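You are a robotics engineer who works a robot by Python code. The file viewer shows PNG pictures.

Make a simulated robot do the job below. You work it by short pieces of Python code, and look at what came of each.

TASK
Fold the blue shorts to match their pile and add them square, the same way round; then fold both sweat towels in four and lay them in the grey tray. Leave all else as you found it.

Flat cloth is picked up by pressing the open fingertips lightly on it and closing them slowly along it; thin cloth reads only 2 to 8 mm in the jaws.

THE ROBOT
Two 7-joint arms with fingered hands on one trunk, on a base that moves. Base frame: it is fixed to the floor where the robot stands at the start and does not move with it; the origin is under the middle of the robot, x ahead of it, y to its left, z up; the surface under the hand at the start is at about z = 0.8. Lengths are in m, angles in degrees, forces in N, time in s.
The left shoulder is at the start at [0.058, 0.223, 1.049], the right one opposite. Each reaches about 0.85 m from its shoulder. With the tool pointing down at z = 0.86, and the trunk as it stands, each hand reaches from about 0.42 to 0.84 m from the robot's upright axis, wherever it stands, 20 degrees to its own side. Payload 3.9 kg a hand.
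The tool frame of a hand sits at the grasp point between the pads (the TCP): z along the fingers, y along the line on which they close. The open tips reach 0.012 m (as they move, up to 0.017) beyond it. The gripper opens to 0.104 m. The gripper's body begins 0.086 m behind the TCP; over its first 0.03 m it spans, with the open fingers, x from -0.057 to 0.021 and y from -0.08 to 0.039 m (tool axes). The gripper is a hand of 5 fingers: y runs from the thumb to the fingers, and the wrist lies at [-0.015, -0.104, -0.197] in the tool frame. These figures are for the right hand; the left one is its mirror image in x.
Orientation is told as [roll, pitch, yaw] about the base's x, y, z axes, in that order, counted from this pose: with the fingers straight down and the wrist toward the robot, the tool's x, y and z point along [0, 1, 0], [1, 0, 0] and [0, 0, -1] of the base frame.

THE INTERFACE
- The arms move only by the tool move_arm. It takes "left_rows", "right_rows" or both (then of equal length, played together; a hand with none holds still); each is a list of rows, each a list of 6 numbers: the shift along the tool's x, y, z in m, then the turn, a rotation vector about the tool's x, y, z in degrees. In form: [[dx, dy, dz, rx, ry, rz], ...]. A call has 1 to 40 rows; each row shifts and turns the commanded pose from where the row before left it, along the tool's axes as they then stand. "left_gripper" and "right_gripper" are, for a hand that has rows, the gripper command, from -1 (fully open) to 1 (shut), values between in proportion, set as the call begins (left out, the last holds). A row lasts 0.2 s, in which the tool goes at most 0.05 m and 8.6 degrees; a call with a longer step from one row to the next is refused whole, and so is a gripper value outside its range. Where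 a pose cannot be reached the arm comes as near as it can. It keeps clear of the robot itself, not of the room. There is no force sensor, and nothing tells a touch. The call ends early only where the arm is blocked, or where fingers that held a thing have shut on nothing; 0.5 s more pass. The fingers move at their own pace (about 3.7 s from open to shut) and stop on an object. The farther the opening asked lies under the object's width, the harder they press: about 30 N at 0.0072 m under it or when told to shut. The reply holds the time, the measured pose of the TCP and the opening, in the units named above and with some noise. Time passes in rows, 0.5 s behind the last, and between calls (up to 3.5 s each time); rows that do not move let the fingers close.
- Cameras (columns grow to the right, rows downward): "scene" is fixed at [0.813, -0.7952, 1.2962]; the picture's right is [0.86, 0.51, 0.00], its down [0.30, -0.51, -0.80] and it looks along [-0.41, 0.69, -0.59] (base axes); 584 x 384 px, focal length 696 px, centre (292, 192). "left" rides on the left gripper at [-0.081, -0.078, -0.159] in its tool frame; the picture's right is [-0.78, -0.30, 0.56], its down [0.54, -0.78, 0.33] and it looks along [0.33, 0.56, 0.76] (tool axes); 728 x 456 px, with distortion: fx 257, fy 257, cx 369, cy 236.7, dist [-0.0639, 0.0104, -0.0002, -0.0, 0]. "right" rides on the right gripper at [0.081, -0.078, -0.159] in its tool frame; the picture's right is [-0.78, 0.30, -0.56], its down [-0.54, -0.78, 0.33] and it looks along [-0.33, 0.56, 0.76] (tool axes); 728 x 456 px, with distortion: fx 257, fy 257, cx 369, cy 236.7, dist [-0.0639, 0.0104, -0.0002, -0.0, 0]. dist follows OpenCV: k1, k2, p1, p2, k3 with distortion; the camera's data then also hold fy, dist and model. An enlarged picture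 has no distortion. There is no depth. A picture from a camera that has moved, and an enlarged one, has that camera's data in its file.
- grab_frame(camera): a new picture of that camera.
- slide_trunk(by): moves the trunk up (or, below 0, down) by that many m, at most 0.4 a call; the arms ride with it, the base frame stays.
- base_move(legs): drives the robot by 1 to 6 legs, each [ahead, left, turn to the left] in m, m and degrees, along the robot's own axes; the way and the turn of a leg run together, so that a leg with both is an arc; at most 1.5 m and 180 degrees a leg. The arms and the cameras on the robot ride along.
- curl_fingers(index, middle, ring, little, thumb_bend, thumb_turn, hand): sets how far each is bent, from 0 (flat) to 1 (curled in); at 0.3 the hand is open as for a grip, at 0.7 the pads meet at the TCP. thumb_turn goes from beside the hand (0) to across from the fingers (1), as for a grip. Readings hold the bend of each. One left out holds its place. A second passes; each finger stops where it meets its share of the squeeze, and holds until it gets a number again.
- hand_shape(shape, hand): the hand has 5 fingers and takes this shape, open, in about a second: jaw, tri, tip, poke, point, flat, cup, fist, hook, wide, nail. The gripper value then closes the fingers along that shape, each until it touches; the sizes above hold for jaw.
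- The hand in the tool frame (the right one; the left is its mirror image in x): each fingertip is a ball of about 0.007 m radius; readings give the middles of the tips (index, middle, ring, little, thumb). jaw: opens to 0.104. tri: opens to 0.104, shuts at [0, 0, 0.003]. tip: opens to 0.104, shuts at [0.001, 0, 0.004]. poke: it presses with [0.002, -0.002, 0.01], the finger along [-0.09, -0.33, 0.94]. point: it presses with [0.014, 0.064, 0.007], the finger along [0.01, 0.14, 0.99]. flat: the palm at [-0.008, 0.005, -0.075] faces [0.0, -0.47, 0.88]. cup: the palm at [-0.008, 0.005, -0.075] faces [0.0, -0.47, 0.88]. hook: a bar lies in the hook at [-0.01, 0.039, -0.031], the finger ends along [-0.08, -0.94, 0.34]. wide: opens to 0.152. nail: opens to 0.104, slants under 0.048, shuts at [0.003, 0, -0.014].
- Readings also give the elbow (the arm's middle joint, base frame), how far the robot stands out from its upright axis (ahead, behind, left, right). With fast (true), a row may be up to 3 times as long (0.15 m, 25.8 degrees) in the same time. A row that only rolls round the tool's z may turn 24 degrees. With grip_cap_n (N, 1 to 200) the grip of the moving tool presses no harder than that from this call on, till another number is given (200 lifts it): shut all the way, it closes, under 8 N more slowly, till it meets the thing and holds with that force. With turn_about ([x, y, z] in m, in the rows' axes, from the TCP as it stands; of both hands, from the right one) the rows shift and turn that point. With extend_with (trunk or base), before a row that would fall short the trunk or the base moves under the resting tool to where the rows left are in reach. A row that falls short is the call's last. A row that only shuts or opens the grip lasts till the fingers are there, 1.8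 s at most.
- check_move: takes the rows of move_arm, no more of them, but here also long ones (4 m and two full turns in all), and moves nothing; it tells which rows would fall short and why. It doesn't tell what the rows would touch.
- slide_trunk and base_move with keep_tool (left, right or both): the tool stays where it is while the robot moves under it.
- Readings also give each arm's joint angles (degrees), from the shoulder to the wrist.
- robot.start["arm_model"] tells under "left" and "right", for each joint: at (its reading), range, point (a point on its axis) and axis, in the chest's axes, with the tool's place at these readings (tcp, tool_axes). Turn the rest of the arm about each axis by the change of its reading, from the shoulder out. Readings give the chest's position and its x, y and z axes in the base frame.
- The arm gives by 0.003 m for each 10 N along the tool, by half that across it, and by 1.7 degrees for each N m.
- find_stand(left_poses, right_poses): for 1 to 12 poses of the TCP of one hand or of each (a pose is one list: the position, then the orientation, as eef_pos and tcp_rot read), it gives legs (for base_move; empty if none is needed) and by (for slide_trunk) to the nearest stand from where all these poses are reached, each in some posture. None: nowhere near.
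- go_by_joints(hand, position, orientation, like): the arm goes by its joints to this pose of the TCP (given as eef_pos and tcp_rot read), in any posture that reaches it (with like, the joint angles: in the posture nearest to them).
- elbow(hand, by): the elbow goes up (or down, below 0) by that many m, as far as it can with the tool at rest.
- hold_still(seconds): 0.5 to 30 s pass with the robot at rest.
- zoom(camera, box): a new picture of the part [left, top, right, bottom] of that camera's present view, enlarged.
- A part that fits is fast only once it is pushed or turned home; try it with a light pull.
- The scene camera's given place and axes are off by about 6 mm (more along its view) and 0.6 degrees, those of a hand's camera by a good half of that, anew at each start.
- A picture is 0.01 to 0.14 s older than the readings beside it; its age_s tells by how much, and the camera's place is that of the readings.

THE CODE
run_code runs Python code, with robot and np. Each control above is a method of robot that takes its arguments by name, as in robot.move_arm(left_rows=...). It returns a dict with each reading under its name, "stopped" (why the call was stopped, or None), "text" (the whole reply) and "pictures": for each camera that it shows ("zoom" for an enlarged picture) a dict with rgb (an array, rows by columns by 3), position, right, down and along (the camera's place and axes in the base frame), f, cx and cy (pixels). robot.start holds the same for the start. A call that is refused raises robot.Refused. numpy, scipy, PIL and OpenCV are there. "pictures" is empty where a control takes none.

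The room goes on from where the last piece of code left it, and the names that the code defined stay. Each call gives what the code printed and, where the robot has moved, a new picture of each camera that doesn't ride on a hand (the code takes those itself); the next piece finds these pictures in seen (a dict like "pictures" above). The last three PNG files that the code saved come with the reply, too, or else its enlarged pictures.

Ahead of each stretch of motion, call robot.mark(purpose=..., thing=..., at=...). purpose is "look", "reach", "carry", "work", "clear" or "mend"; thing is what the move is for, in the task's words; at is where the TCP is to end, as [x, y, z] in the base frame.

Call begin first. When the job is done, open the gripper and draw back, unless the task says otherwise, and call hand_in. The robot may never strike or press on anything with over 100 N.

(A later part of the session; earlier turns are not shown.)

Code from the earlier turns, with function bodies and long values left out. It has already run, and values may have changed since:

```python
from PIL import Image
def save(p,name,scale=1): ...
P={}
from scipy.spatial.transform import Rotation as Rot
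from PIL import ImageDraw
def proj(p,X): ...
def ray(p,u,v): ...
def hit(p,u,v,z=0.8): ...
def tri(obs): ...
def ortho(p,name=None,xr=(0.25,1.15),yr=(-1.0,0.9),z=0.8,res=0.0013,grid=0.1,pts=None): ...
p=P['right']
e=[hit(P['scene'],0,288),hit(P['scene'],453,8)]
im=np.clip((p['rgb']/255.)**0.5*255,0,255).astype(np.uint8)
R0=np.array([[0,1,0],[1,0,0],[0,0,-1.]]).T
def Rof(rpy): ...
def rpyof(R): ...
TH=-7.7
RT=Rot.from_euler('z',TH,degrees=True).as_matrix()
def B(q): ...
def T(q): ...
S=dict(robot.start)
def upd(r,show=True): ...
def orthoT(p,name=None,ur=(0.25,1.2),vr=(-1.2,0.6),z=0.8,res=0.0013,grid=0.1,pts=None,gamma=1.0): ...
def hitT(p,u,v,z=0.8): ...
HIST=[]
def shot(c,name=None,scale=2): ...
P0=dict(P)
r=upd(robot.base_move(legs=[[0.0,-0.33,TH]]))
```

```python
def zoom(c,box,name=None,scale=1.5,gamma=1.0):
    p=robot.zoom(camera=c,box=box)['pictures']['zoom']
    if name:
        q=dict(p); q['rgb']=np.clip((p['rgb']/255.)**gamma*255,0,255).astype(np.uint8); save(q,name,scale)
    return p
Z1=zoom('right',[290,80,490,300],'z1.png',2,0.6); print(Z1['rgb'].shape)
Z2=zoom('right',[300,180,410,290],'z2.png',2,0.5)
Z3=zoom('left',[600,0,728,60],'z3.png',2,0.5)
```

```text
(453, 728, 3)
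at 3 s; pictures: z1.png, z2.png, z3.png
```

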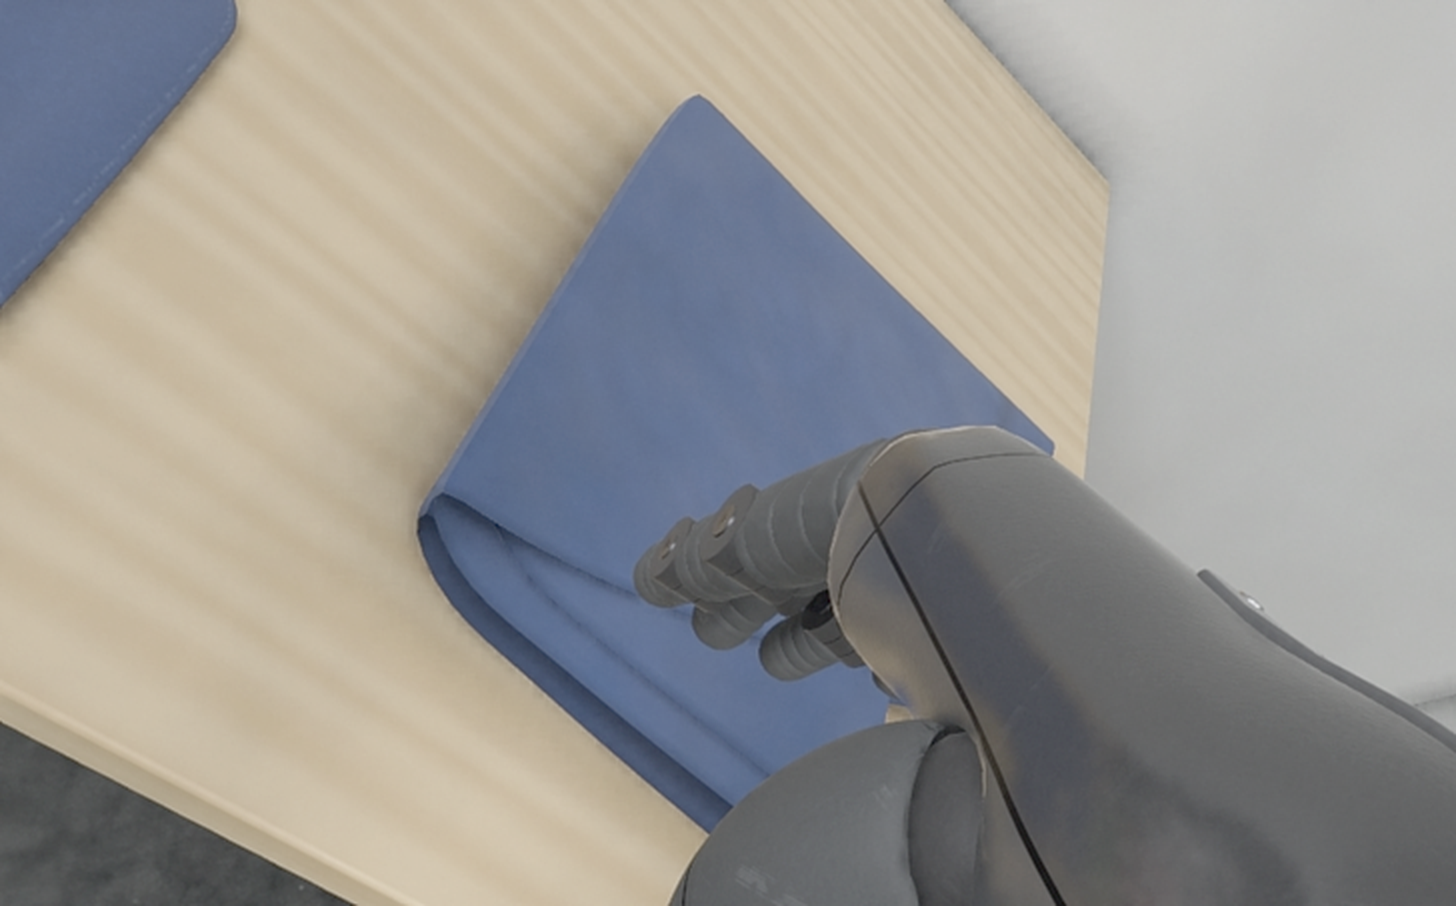

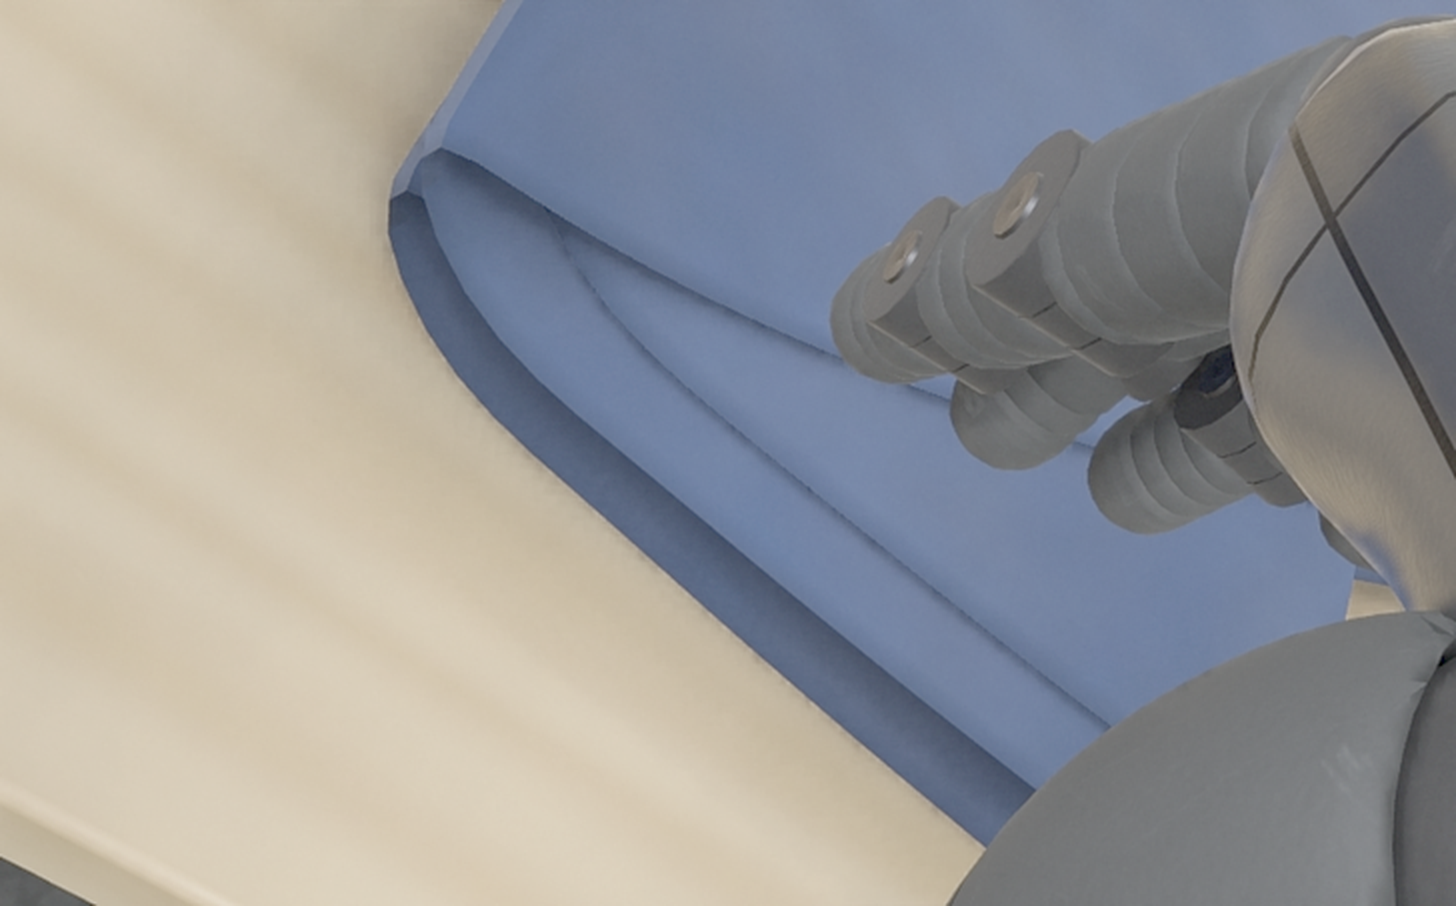

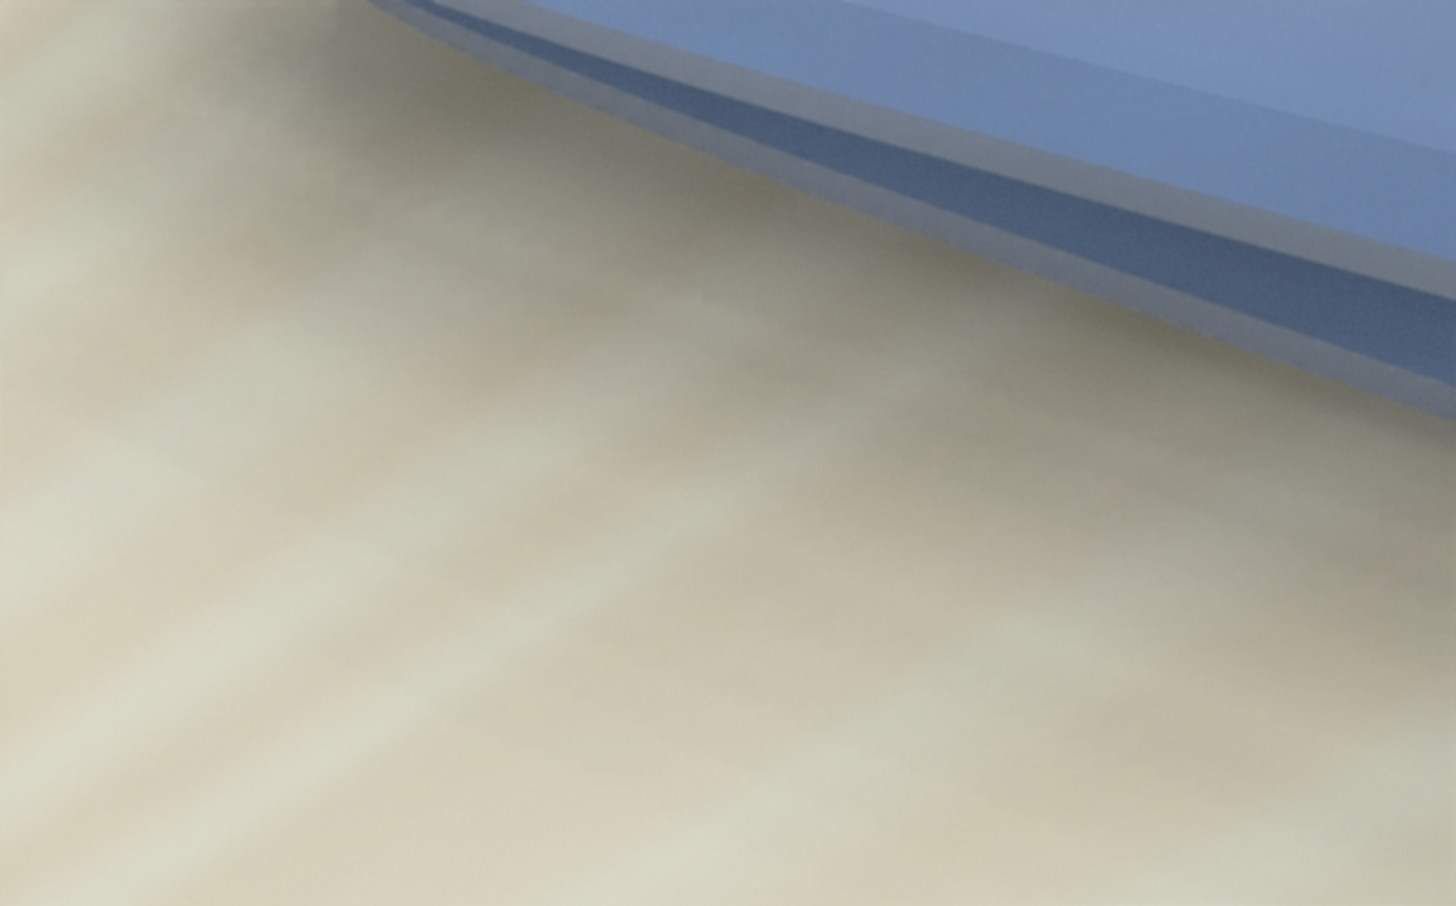

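```python
AM=robot.start['arm_model']
from scipy.optimize import least_squares
def rotax(a,t):
    K=np.array([[0,-a[2],a[1]],[a[2],0,-a[0]],[-a[1],a[0],0]]); return np.eye(3)+np.sin(t)*K+(1-np.cos(t))*K@K
MD={}
for h in('left','right'):
    m=AM[h]; ax=np.array(m['axis']); ax/=np.linalg.norm(ax,axis=1)[:,None]
    U,_,V=np.linalg.svd(np.array(m['tool_axes']).T)
    MD[h]=dict(q0=np.array(m['at']),rng=np.array(m['range']),pt=np.array(m['point']),ax=ax,tcp=np.array(m['tcp']),R=U@V)
def fk(h,q):
    m=MD[h]; R=np.eye(3); t=np.zeros(3); pts=[];axs=[]
    for i in range(7):
        pts.append(R@m['pt'][i]+t); axs.append(R@m['ax'][i])
        Ri=rotax(m['ax'][i],np.radians(q[i]-m['q0'][i])); ti=m['pt'][i]-Ri@m['pt'][i]
        t=R@ti+t; R=R@Ri
    return R@m['tcp']+t,R@m['R'],np.array(pts),np.array(axs)
def chestT(base=None,dz=0):
    # chest pose in table frame for base=(u,v,heading rel. table)
    c=T(S['chest position']); A=RT.T@np.array(S['chest axes']).T
    if base is None: return c+[0,0,dz],A
    b=curbase(); Rb=Rot.from_euler('z',base[2]-b[2],degrees=True).as_matrix()
    return Rb@(c-[b[0],b[1],0])+[base[0],base[1],dz],Rb@A
def curbase():
    x,y,hd=S['robot x, y, heading']; q=T([x,y,0]); return np.array([q[0],q[1],hd-TH])
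def ik(h,pos,R,q,ch,it=60,qref=None):
    c,A=ch; pos=A.T@(np.asarray(pos)-c); R=A.T@R; q=np.array(q,float); rg=MD[h]['rng']
    for k in range(it):
        p,Rc,pts,axs=fk(h,q)
        e=np.r_[pos-p,0.3*Rot.from_matrix(R@Rc.T).as_rotvec()]
        if np.linalg.norm(e)<3e-4: break
        J=np.vstack([np.cross(axs,p-pts).T,0.3*axs.T])
        w=np.ones(7)
        for rep in range(2):
            Jw=J*w; dq=w*(Jw.T@np.linalg.solve(Jw@Jw.T+1e-4*np.eye(6),e))
            dq=np.degrees(dq); dq*=min(1,15/np.abs(dq).max())
            bad=((q+dq<rg[:,0]+3)&(dq<0))|((q+dq>rg[:,1]-3)&(dq>0))
            if not bad.any(): break
            w[bad]=0.02
        q=np.clip(q+dq,rg[:,0]+3,rg[:,1]-3)
    return q,np.linalg.norm(e),pts@A.T+c
for h in('left','right'):
    p,R,pts,axs=fk(h,S[h+'_joint angles']); c,A=chestT(); print(A@p+c,T(S[h+'_eef_pos']),(pts@A.T+c).round(3))
# trunk front from first scene picture (ray cut with planes y=const)
ps=P0['scene']
for u,v in [(174,45),(150,75),(104,100),(170,5),(60,120),(165,185)]:
    d=ray(ps,u,v);o=ps['position']; print((u,v),[(o+d*(y-o[1])/d[1]).round(2) for y in(-0.1,0,0.1)])
orthoT(P['left'],'o_left.png',vr=(-0.9,0.3),res=0.001)
orthoT(P0['right'],'o_right.png',vr=(-0.9,0.3),res=0.001)
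orthoT(P0['left'],'o_left0.png',vr=(-0.6,0.6),res=0.001)
```

```text
[ 0.51925091 -0.40708082  0.93461368] [ 0.5195493  -0.40947977  0.9336    ] [[ 0.081 -0.175  1.049]
 [ 0.08  -0.106  1.049]
 [ 0.178 -0.096  1.06 ]
 [ 0.406 -0.093  1.088]
 [ 0.422 -0.189  1.104]
 [ 0.415 -0.392  1.132]
 [ 0.448 -0.392  1.088]]
[ 0.34437093 -0.8063474   0.94190736] [ 0.34487557 -0.80878408  0.9399    ] [[ 0.081 -0.482  1.05 ]
 [ 0.081 -0.552  1.05 ]
 [ 0.036 -0.624  1.098]
 [-0.054 -0.803  1.211]
 [ 0.042 -0.821  1.194]
 [ 0.24  -0.821  1.139]
 [ 0.273 -0.821  1.095]]
(174, 45) [array([ 0.21, -0.1 ,  0.88]), array([ 0.12, -0.  ,  0.82]), array([0.04, 0.1 , 0.76])]
(150, 75) [array([ 0.16, -0.1 ,  0.82]), array([ 0.06, -0.  ,  0.76]), array([-0.03,  0.1 ,  0.69])]
(104, 100) [array([ 0.05, -0.1 ,  0.75]), array([-0.06,  0.  ,  0.67]), array([-0.17,  0.1 ,  0.59])]
(170, 5) [array([ 0.21, -0.1 ,  0.94]), array([0.12, 0.  , 0.89]), array([0.04, 0.1 , 0.84])]
(60, 120) [array([-0.07, -0.1 ,  0.68]), array([-0.19,  0.  ,  0.59]), array([-0.32,  0.1 ,  0.5 ])]
(165, 185) [array([ 0.16, -0.1 ,  0.62]), array([0.06, 0.  , 0.53]), array([-0.03,  0.1 ,  0.43])]
at 3 s; pictures: o_left.png, o_right.png, o_left0.png
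```

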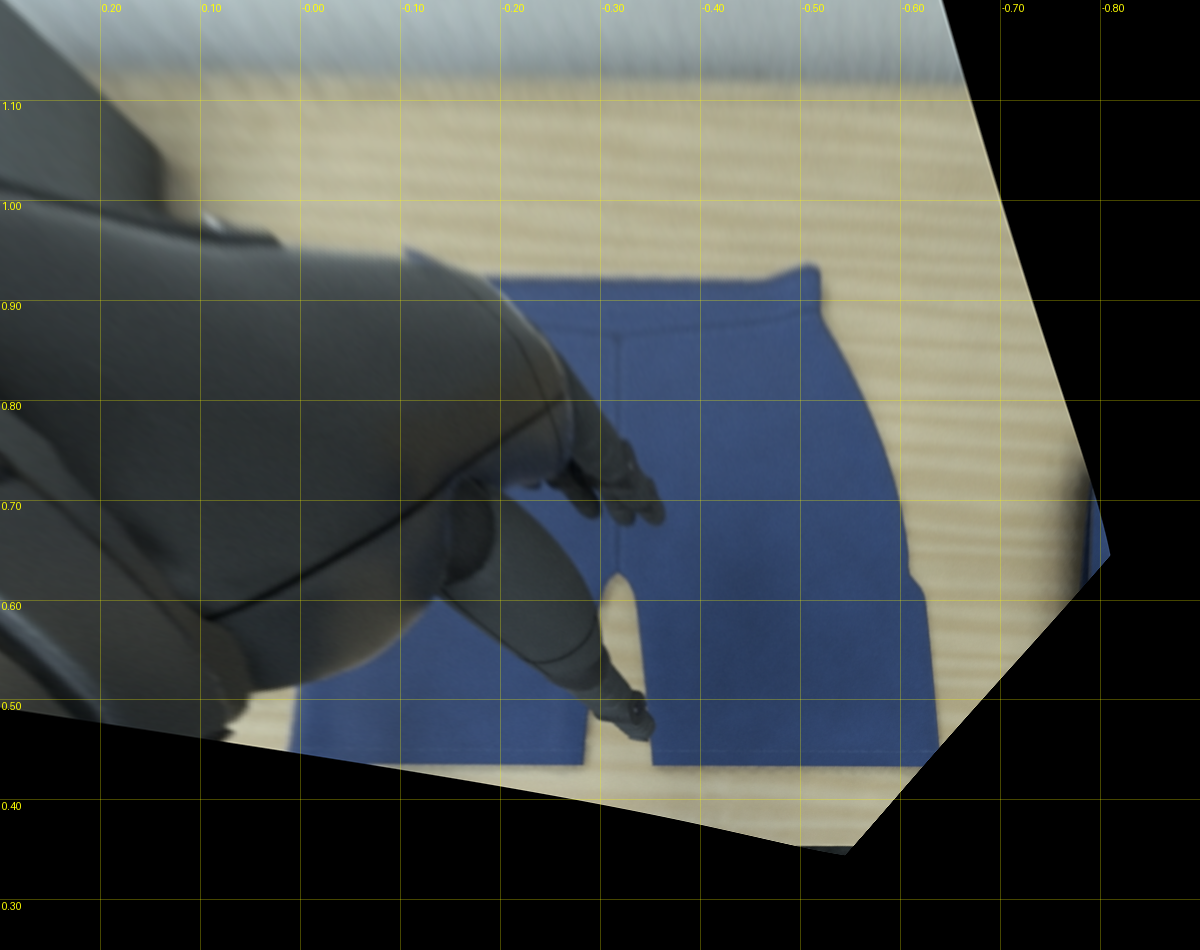

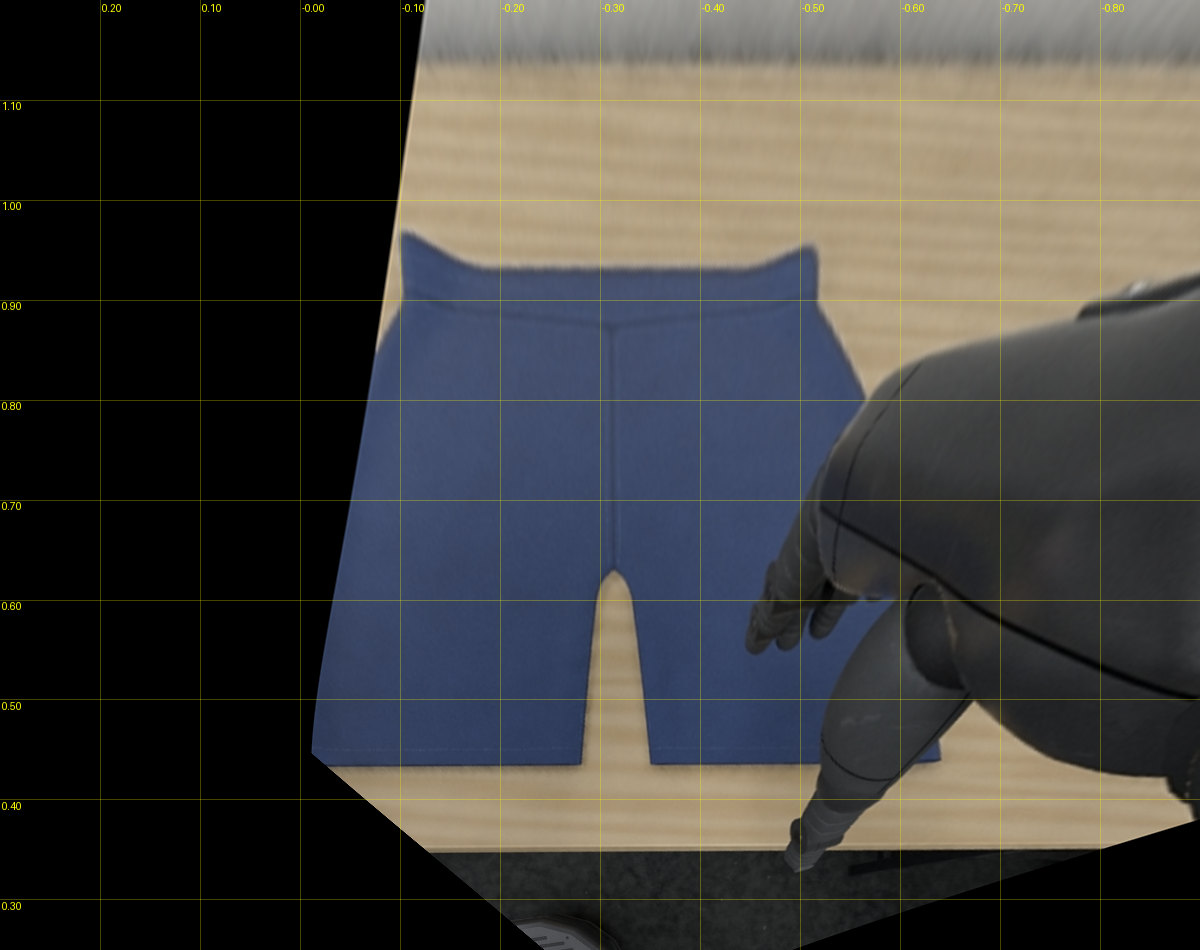

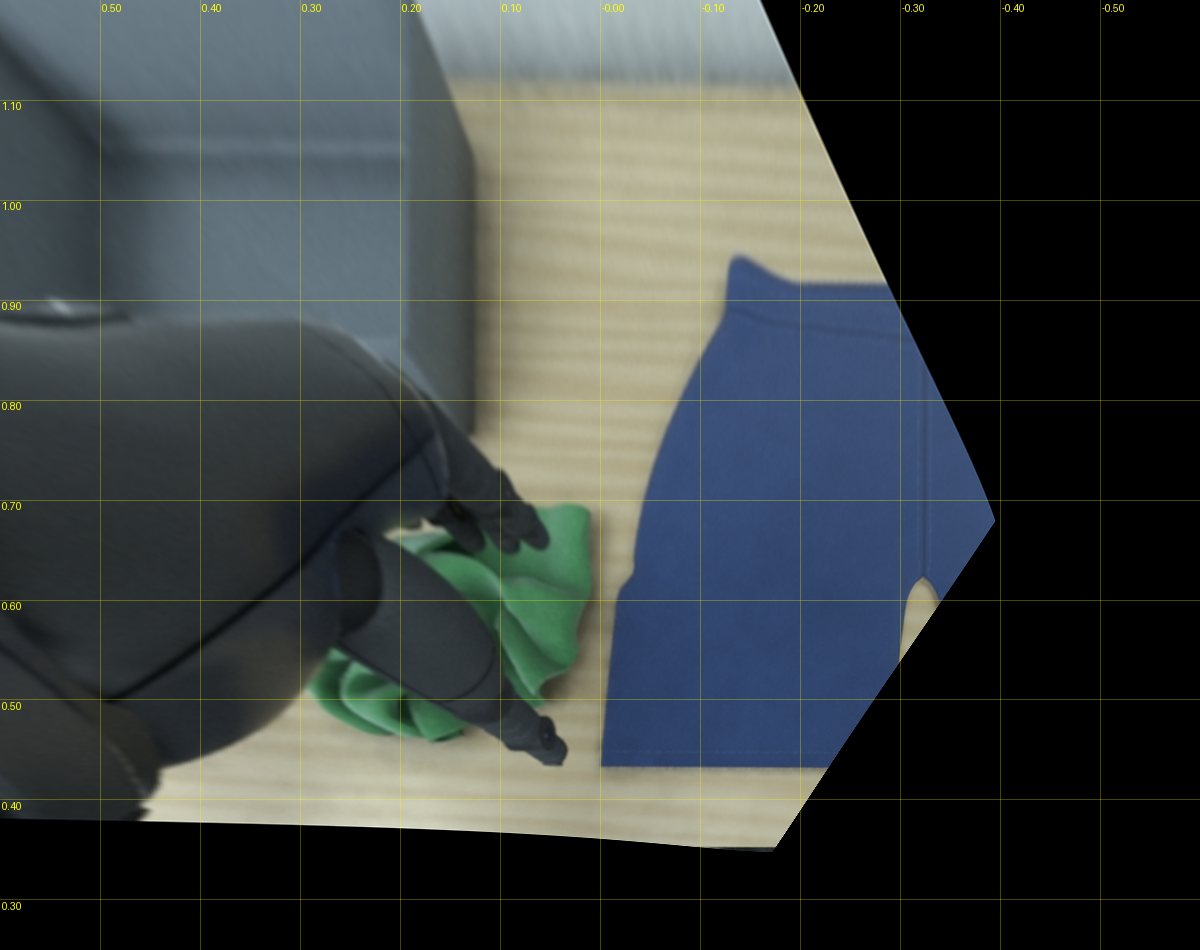

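```python
P1=dict(P)
OBS=[('scene',P0['scene'],{'A':(349,470),'B':(252,536),'C':(573,663),'D':(640,261)}),
('left',P0['left'],{'C':(1357,158),'D':(890,746)}),
('right',P0['right'],{'A':(445,381),'B':(543,459),'C':(657,266),'E':(863,699),'F':(763,170)}),
('left',P1['left'],{'A':(745,839),'B':(849,803),'C':(705,534),'F':(647,338)}),
('right',P1['right'],{'E':(415,320)})]
def corr(p,x):
    M=np.array([p['right'],p['down'],p['along']],float).T
    q=dict(p); q['position']=np.asarray(p['position'])+M@x[:3]
    M2=M@Rot.from_rotvec(x[3:]).as_matrix(); q['right'],q['down'],q['along']=M2.T
    return q
names=sorted({k for o in OBS for k in o[2]}); cams=['scene','left','right']
X0=[]
for n in names:
    for c,p,d in OBS:
        if n in d: X0.append(hit(p,d[n][0]/2,d[n][1]/2)); break
def res(x):
    r=[]
    for c,p,d in OBS:
        q=corr(p,x[6*cams.index(c):][:6])
        for n,uv in d.items(): r+=list((proj(q,x[18+3*names.index(n):][:3])-np.array(uv)/2)/(1.2 if c=='scene' else 0.7))
    for i,c in enumerate(cams):
        s=1 if c=='scene' else 0.55
        r+=list(x[6*i:6*i+3]/(0.006*s))+list(x[6*i+3:6*i+6]/np.radians(0.6*s))
    return np.array(r)
sol=least_squares(res,np.r_[np.zeros(18),np.ravel(X0)])
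cov=np.linalg.inv(sol.jac.T@sol.jac); sd=np.sqrt(np.diag(cov))
print(sol.cost)
for i,c in enumerate(cams): print(c,sol.x[6*i:6*i+3].round(4),np.degrees(sol.x[6*i+3:6*i+6]).round(2))
for i,n in enumerate(names): print(n,T(sol.x[18+3*i:][:3]).round(4),sd[18+3*i:][:3].round(4))
CAL={c:sol.x[6*i:6*i+6].copy() for i,c in enumerate(cams)}
def pose(u,v,z,yaw,pitch=0,roll=0):
    return np.array([u,v,z]),Rof([roll,pitch,yaw])
def toB(ps): return list(B(ps[0]).round(4))+list(rpyof(RT@ps[1]).round(1))
for yl,yr in[(-60,0),(-90,90),(-45,45)]:
  print(robot.find_stand(left_poses=[toB(pose(.89,-.5,.81,yl)),toB(pose(.89,-.15,.82,yl))],right_poses=[toB(pose(.48,-.61,.81,yr)),toB(pose(.48,-.03,.82,yr))])['text'])
```

```text
4.123789030815508
scene [-0.001  -0.005  -0.0008] [ 0.55  0.23 -0.14]
left [ 0.0001  0.0001 -0.0008] [-0.08 -0.24 -0.31]
right [-0.0003 -0.0001  0.0024] [-0.36 -0.08  0.03]
A [ 0.4342 -0.2837  0.8029] [0.0028 0.0027 0.0039]
B [ 0.4341 -0.3533  0.8022] [0.0028 0.0025 0.0037]
C [ 0.6235 -0.3186  0.8047] [0.003  0.0028 0.0028]
D [ 0.4337 -0.0046  0.8092] [0.0029 0.0028 0.0055]
E [ 0.4358 -0.6348  0.806 ] [0.003  0.0027 0.0031]
F [ 0.8523 -0.3184  0.8047] [0.0084 0.0034 0.0055]
legs: None
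by: None
legs: None
by: None
legs: None
by: None
at 3 s; pictures: scene
```

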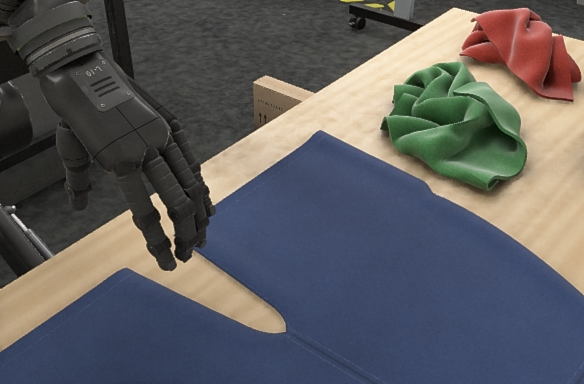

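```python
from scipy.spatial.transform import Slerp
def cal(c,p): return corr(p,CAL[c])
def shot(c,name=None,scale=2,gamma=1.0):
    p=cal(c,robot.grab_frame(camera=c)['pictures'][c]); P[c]=p; HIST.append((c,p))
    if name:
        q=dict(p); q['rgb']=np.clip((p['rgb']/255.)**gamma*255,0,255).astype(np.uint8); save(q,name,scale)
    return p
def cur(h): return T(S[h+'_eef_pos']),RT.T@Rof(S[h+'_tcp_rot'])
def interp(a,b,s):
    rv=Rot.from_matrix(a[1].T@b[1]).as_rotvec()
    return a[0]+(b[0]-a[0])*s,a[1]@Rot.from_rotvec(rv*s).as_matrix()
def dist(a,b): return np.linalg.norm(b[0]-a[0]),np.degrees(Rot.from_matrix(a[1].T@b[1]).magnitude())
def rows_of(start,seq):
    rows=[];a=start
    for b in seq:
        rows.append([float(x) for x in np.r_[a[1].T@(b[0]-a[0]),Rot.from_matrix(a[1].T@b[1]).as_rotvec(degrees=True)]]); a=b
    return rows
def expand(starts,ways,step=0.04,ang=8.0):
    # ways: {hand:[pose,...]} of equal length; step may be a list (one per leg)
    n=len(next(iter(ways.values()))); seq={h:[] for h in ways}; a=dict(starts)
    for i in range(n):
        st=step[i] if isinstance(step,(list,tuple)) else step
        k=max(1,max(int(np.ceil(max(dist(a[h],ways[h][i])[0]/st,dist(a[h],ways[h][i])[1]/ang)-1e-6)) for h in ways))
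        for h in ways:
            seq[h]+=[interp(a[h],ways[h][i],(j+1)/k) for j in range(k)]; a[h]=ways[h][i]
    return seq
CMD={}
def move(left=None,right=None,step=0.04,ang=8.0,gl=None,gr=None,hold=0,check=False,usecmd=False,show=True,**kw):
    ways={h:w for h,w in(('left',left),('right',right)) if w is not None}
    starts={h:(CMD[h] if usecmd and h in CMD else cur(h)) for h in ways}
    seq=expand(starts,ways,step,ang); args={}
    for h in ways: args[h+'_rows']=rows_of(starts[h],seq[h])+[[0.]*6]*hold
    if check:
        r=robot.check_move(**args); print(len(next(iter(args.values()))),'rows:',r['text']); return r
    if gl is not None: args['left_gripper']=gl
    if gr is not None: args['right_gripper']=gr
    r=upd(robot.move_arm(**args,**kw),show)
    for h in ways:
        CMD[h]=ways[h][-1]
        if show: print('   err',h,((cur(h)[0]-ways[h][-1][0])*1000).round(1),'mm',round(dist(cur(h),ways[h][-1])[1],1),'deg')
    return r
def gcmd(w): return float(np.clip(1-2*w/0.104,-1,1))
def mark(purpose,thing,ps): robot.mark(purpose=purpose,thing=thing,at=[float(x) for x in B(ps[0] if isinstance(ps,tuple) else ps).round(3)])
# camera of a hand at a planned pose
CAMT={}
for h in('left','right'):
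    p=P0[h]; R=Rof(robot.start[h+'_tcp_rot']); o=np.array(robot.start[h+'_eef_pos'])
    CAMT[h]={'position':R.T@(p['position']-o),**{k:R.T@p[k] for k in('right','down','along')}}
def camat(h,ps):
    q=dict(P0[h]); R=RT@ps[1]; q['position']=B(ps[0])+R@CAMT[h]['position']
    for k in('right','down','along'): q[k]=R@CAMT[h][k]
    return q
pile=np.array([B(q) for q in[(0.45,-0.75,0.83),(0.77,-0.75,0.83),(0.77,-1.03,0.83),(0.43,-1.03,0.83)]])
im=Image.fromarray(P1['right']['rgb']).resize((1456,912)); D=ImageDraw.Draw(im)
for col,ps in[('red',pose(0.42,-0.78,1.02,-50)),('yellow',pose(0.40,-0.72,1.0,-70)),('cyan',pose(0.36,-0.80,1.05,-35)),('magenta',pose(0.38,-0.70,1.05,-55))]:
    uv=proj(camat('right',ps),pile)*2; D.line([tuple(x) for x in list(uv)+[uv[0]]],fill=col,width=2)
im.save('v.png')
p=cal('right',P1['right'])
for z in(0,0.08,0.1,0.3): print(z,[hitT(p,u/2,v/2,z).round(2) for u,v in[(862,740),(835,910),(880,800),(865,910),(925,780),(915,910),(950,790),(940,910)]])
print('wall seam',[hitT(p,u/2,v/2,z).round(2) for u,v in[(1120,500),(1456,408)] for z in(0.8,0.9,1.0)], T(ray(p,560,250)),T(ray(p,728,204)),T(p['position']))
```

```text
0 [array([ 0.56, -1.84,  0.  ]), array([ 0.17, -1.85,  0.  ]), array([ 0.44, -1.94,  0.  ]), array([ 0.19, -1.95,  0.  ]), array([ 0.53, -2.11,  0.  ]), array([ 0.22, -2.13,  0.  ]), array([ 0.54, -2.23,  0.  ]), array([ 0.24, -2.24,  0.  ])]
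0.08 [array([ 0.54, -1.76,  0.08]), array([ 0.18, -1.77,  0.08]), array([ 0.42, -1.85,  0.08]), array([ 0.19, -1.86,  0.08]), array([ 0.51, -2.01,  0.08]), array([ 0.22, -2.03,  0.08]), array([ 0.52, -2.12,  0.08]), array([ 0.24, -2.13,  0.08])]
0.1 [array([ 0.53, -1.74,  0.1 ]), array([ 0.18, -1.75,  0.1 ]), array([ 0.42, -1.83,  0.1 ]), array([ 0.19, -1.84,  0.1 ]), array([ 0.51, -1.99,  0.1 ]), array([ 0.22, -2.  ,  0.1 ]), array([ 0.51, -2.09,  0.1 ]), array([ 0.24, -2.1 ,  0.1 ])]
0.3 [array([ 0.48, -1.53,  0.3 ]), array([ 0.2 , -1.54,  0.3 ]), array([ 0.39, -1.61,  0.3 ]), array([ 0.21, -1.61,  0.3 ]), array([ 0.46, -1.73,  0.3 ]), array([ 0.23, -1.75,  0.3 ]), array([ 0.46, -1.82,  0.3 ]), array([ 0.24, -1.82,  0.3 ])]
wall seam [array([ 0.89, -1.53,  0.8 ]), array([ 0.68, -1.26,  0.9 ]), array([ 0.47, -0.99,  1.  ]), array([-2.16,  2.41,  0.8 ]), array([-1.34,  1.35,  0.9 ]), array([-0.52,  0.29,  1.  ])] [ 0.58577091 -0.76036271 -0.28057262] [ 0.60894947 -0.78969827  0.07454655] [ 0.26681968 -0.72902721  1.09647517]
at 3 s; pictures: v.png
```

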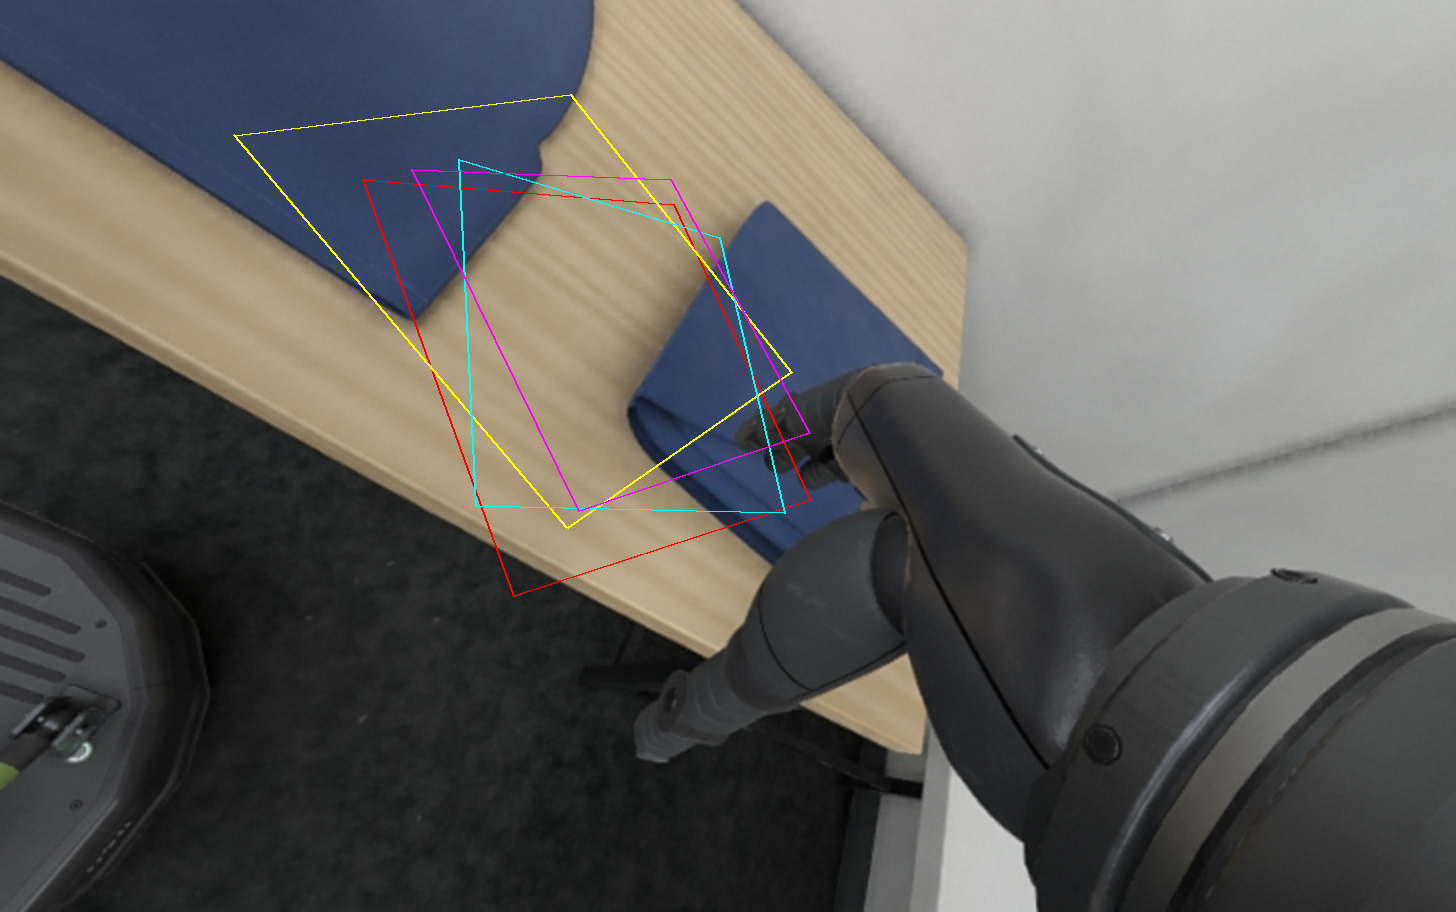

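```python
g=pose(0.36,-0.78,1.03,-50)
r=move(right=[g],check=True)
mark('look','pile of shorts',g)
move(right=[g])
p=shot('right','right.png',gamma=0.7)
orthoT(p,'o_right.png',ur=(0.3,0.95),vr=(-1.2,-0.5),z=0.83,res=0.0007,grid=0.05,gamma=0.6)
uv=proj(p,pile); bx=[int(uv[:,0].min()-10),int(uv[:,1].min()-10),int(uv[:,0].max()+10),int(uv[:,1].max()+10)]
Z4=cal('right',zoom('right',bx,'z1.png',2,0.55))
```

```text
7 rows: every row is in reach
right fingertips at the last pose, as now bent (base frame): [[0.288, -0.868, 1.027], [0.274, -0.878, 1.026], [0.259, -0.887, 1.03], [0.246, -0.893, 1.049], [0.22, -0.772, 1.028]]
t 4.4 stopped None base [-0.0203, -0.3312, -7.7] trunk [-0.174, 0.218]
  left T [ 0.5199 -0.4115  0.933 ] [0.3 0.2 0.1] w 0.1037 q [106.2, 5.4, -82.0, 96.7, 60.2, -97.7, 87.0] elb [ 0.41 -0.1   1.09]
  right T [ 0.361  -0.7825  1.0287] [  0.2   0.  -50.1] w 0.1037 q [38.2, 135.3, -14.6, 128.6, 96.8, -69.6, 77.4] elb [-0.01 -0.79  1.26]
   err right [ 1.  -2.5 -1.3] mm 0.2 deg
at 4 s; pictures: scene, right.png, o_right.png, z1.png
```

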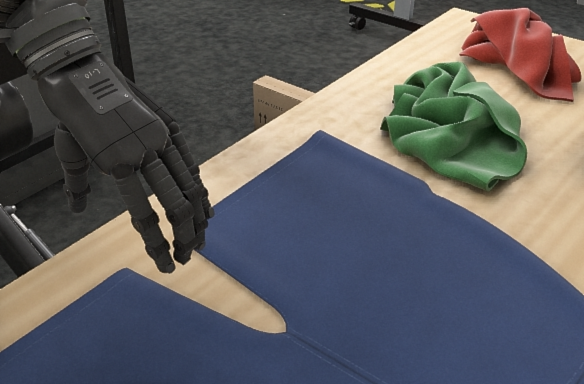

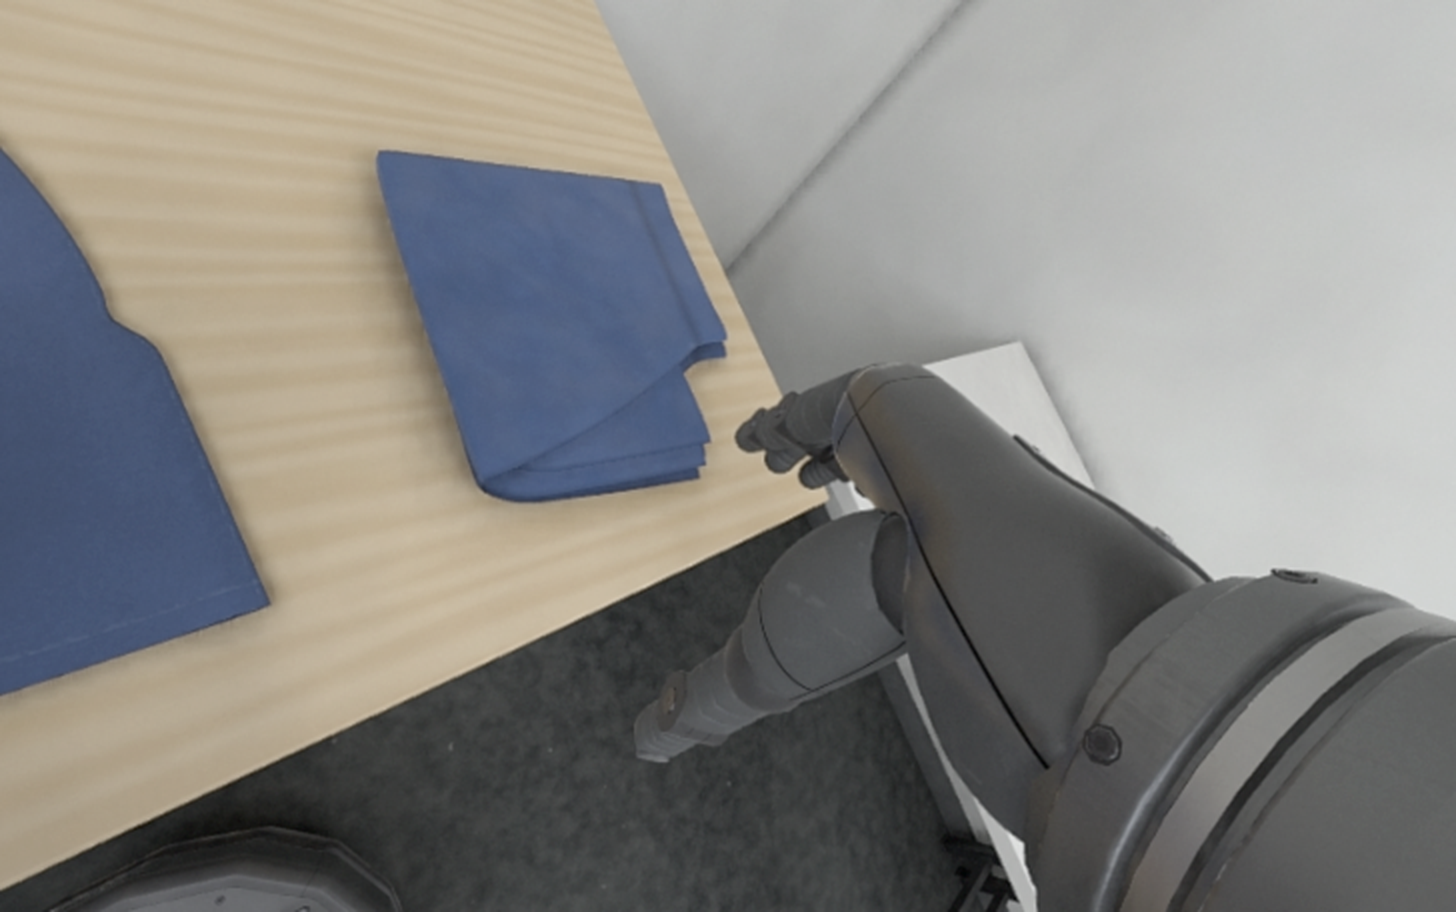

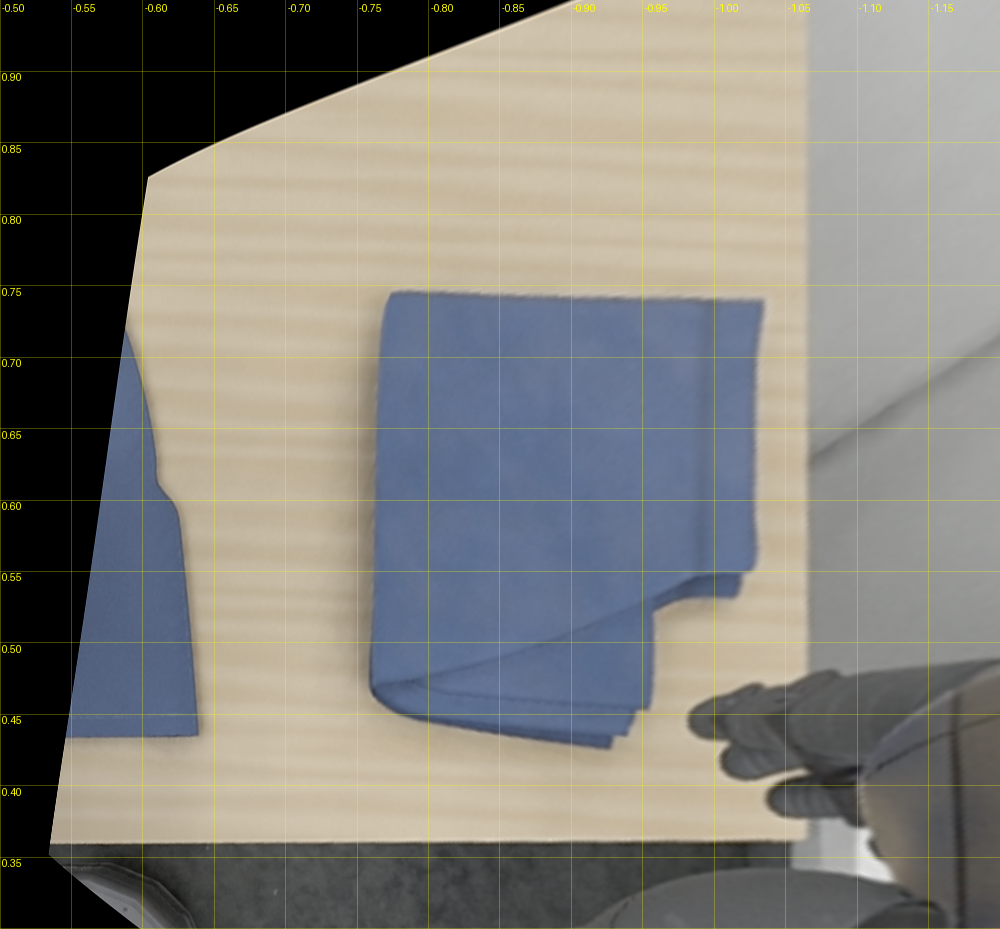

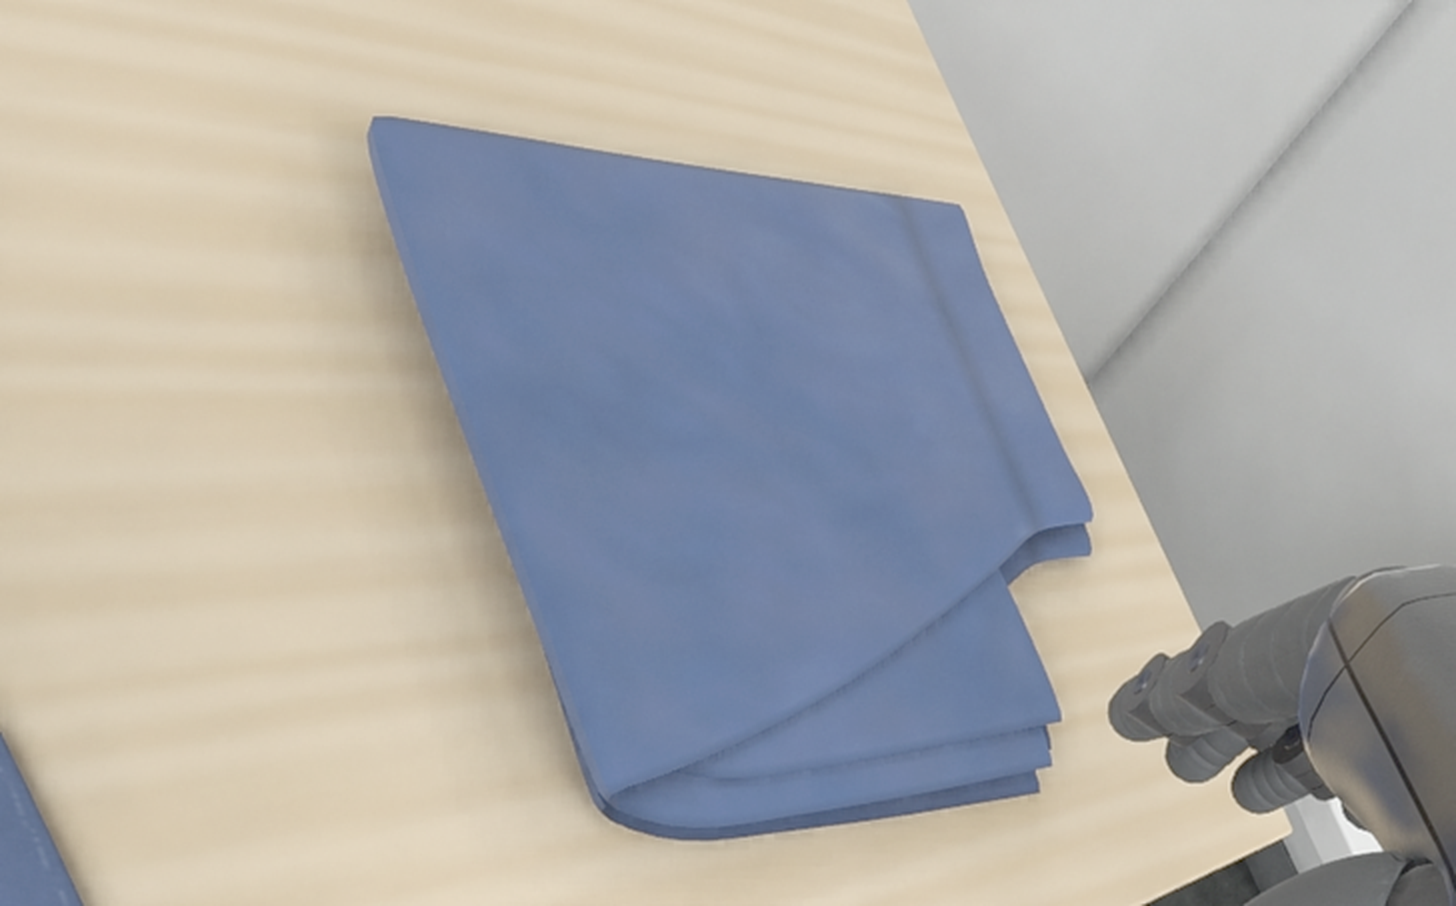

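```python
Z5=cal('right',zoom('right',[300,150,400,255],'z1.png',2,0.5))
Z6=cal('right',zoom('right',[215,205,315,265],'z2.png',2,0.5))
Z1c=cal('right',Z1); Z2c=cal('right',Z2)
for nm,a,b in[('far-left',(698,95),(375,117)),('far-right',(1054,447),(961,205)),('near-left top',(440,493),(609,795)),('near-left low',(420,517),(603,812))]:
    X,e=tri([(Z1c,a[0]/2,a[1]/2),(Z4,b[0]/2,b[1]/2)]); print(nm,T(X).round(4),e)
```

```text
far-left [ 0.7475 -0.7739  0.8266] [array([1.3, 0.4]), array([-1.8,  0.7])]
far-right [ 0.7532 -1.0492  0.8164] [array([0.3, 0.1]), array([-0.4,  0.2])]
near-left top [ 0.4737 -0.765   0.8188] [array([2. , 0.5]), array([-1.8,  1.2])]
near-left low [ 0.4727 -0.7653  0.8022] [array([1.9, 0.4]), array([-1.7,  1.1])]
at 4 s; pictures: z1.png, z2.png
```

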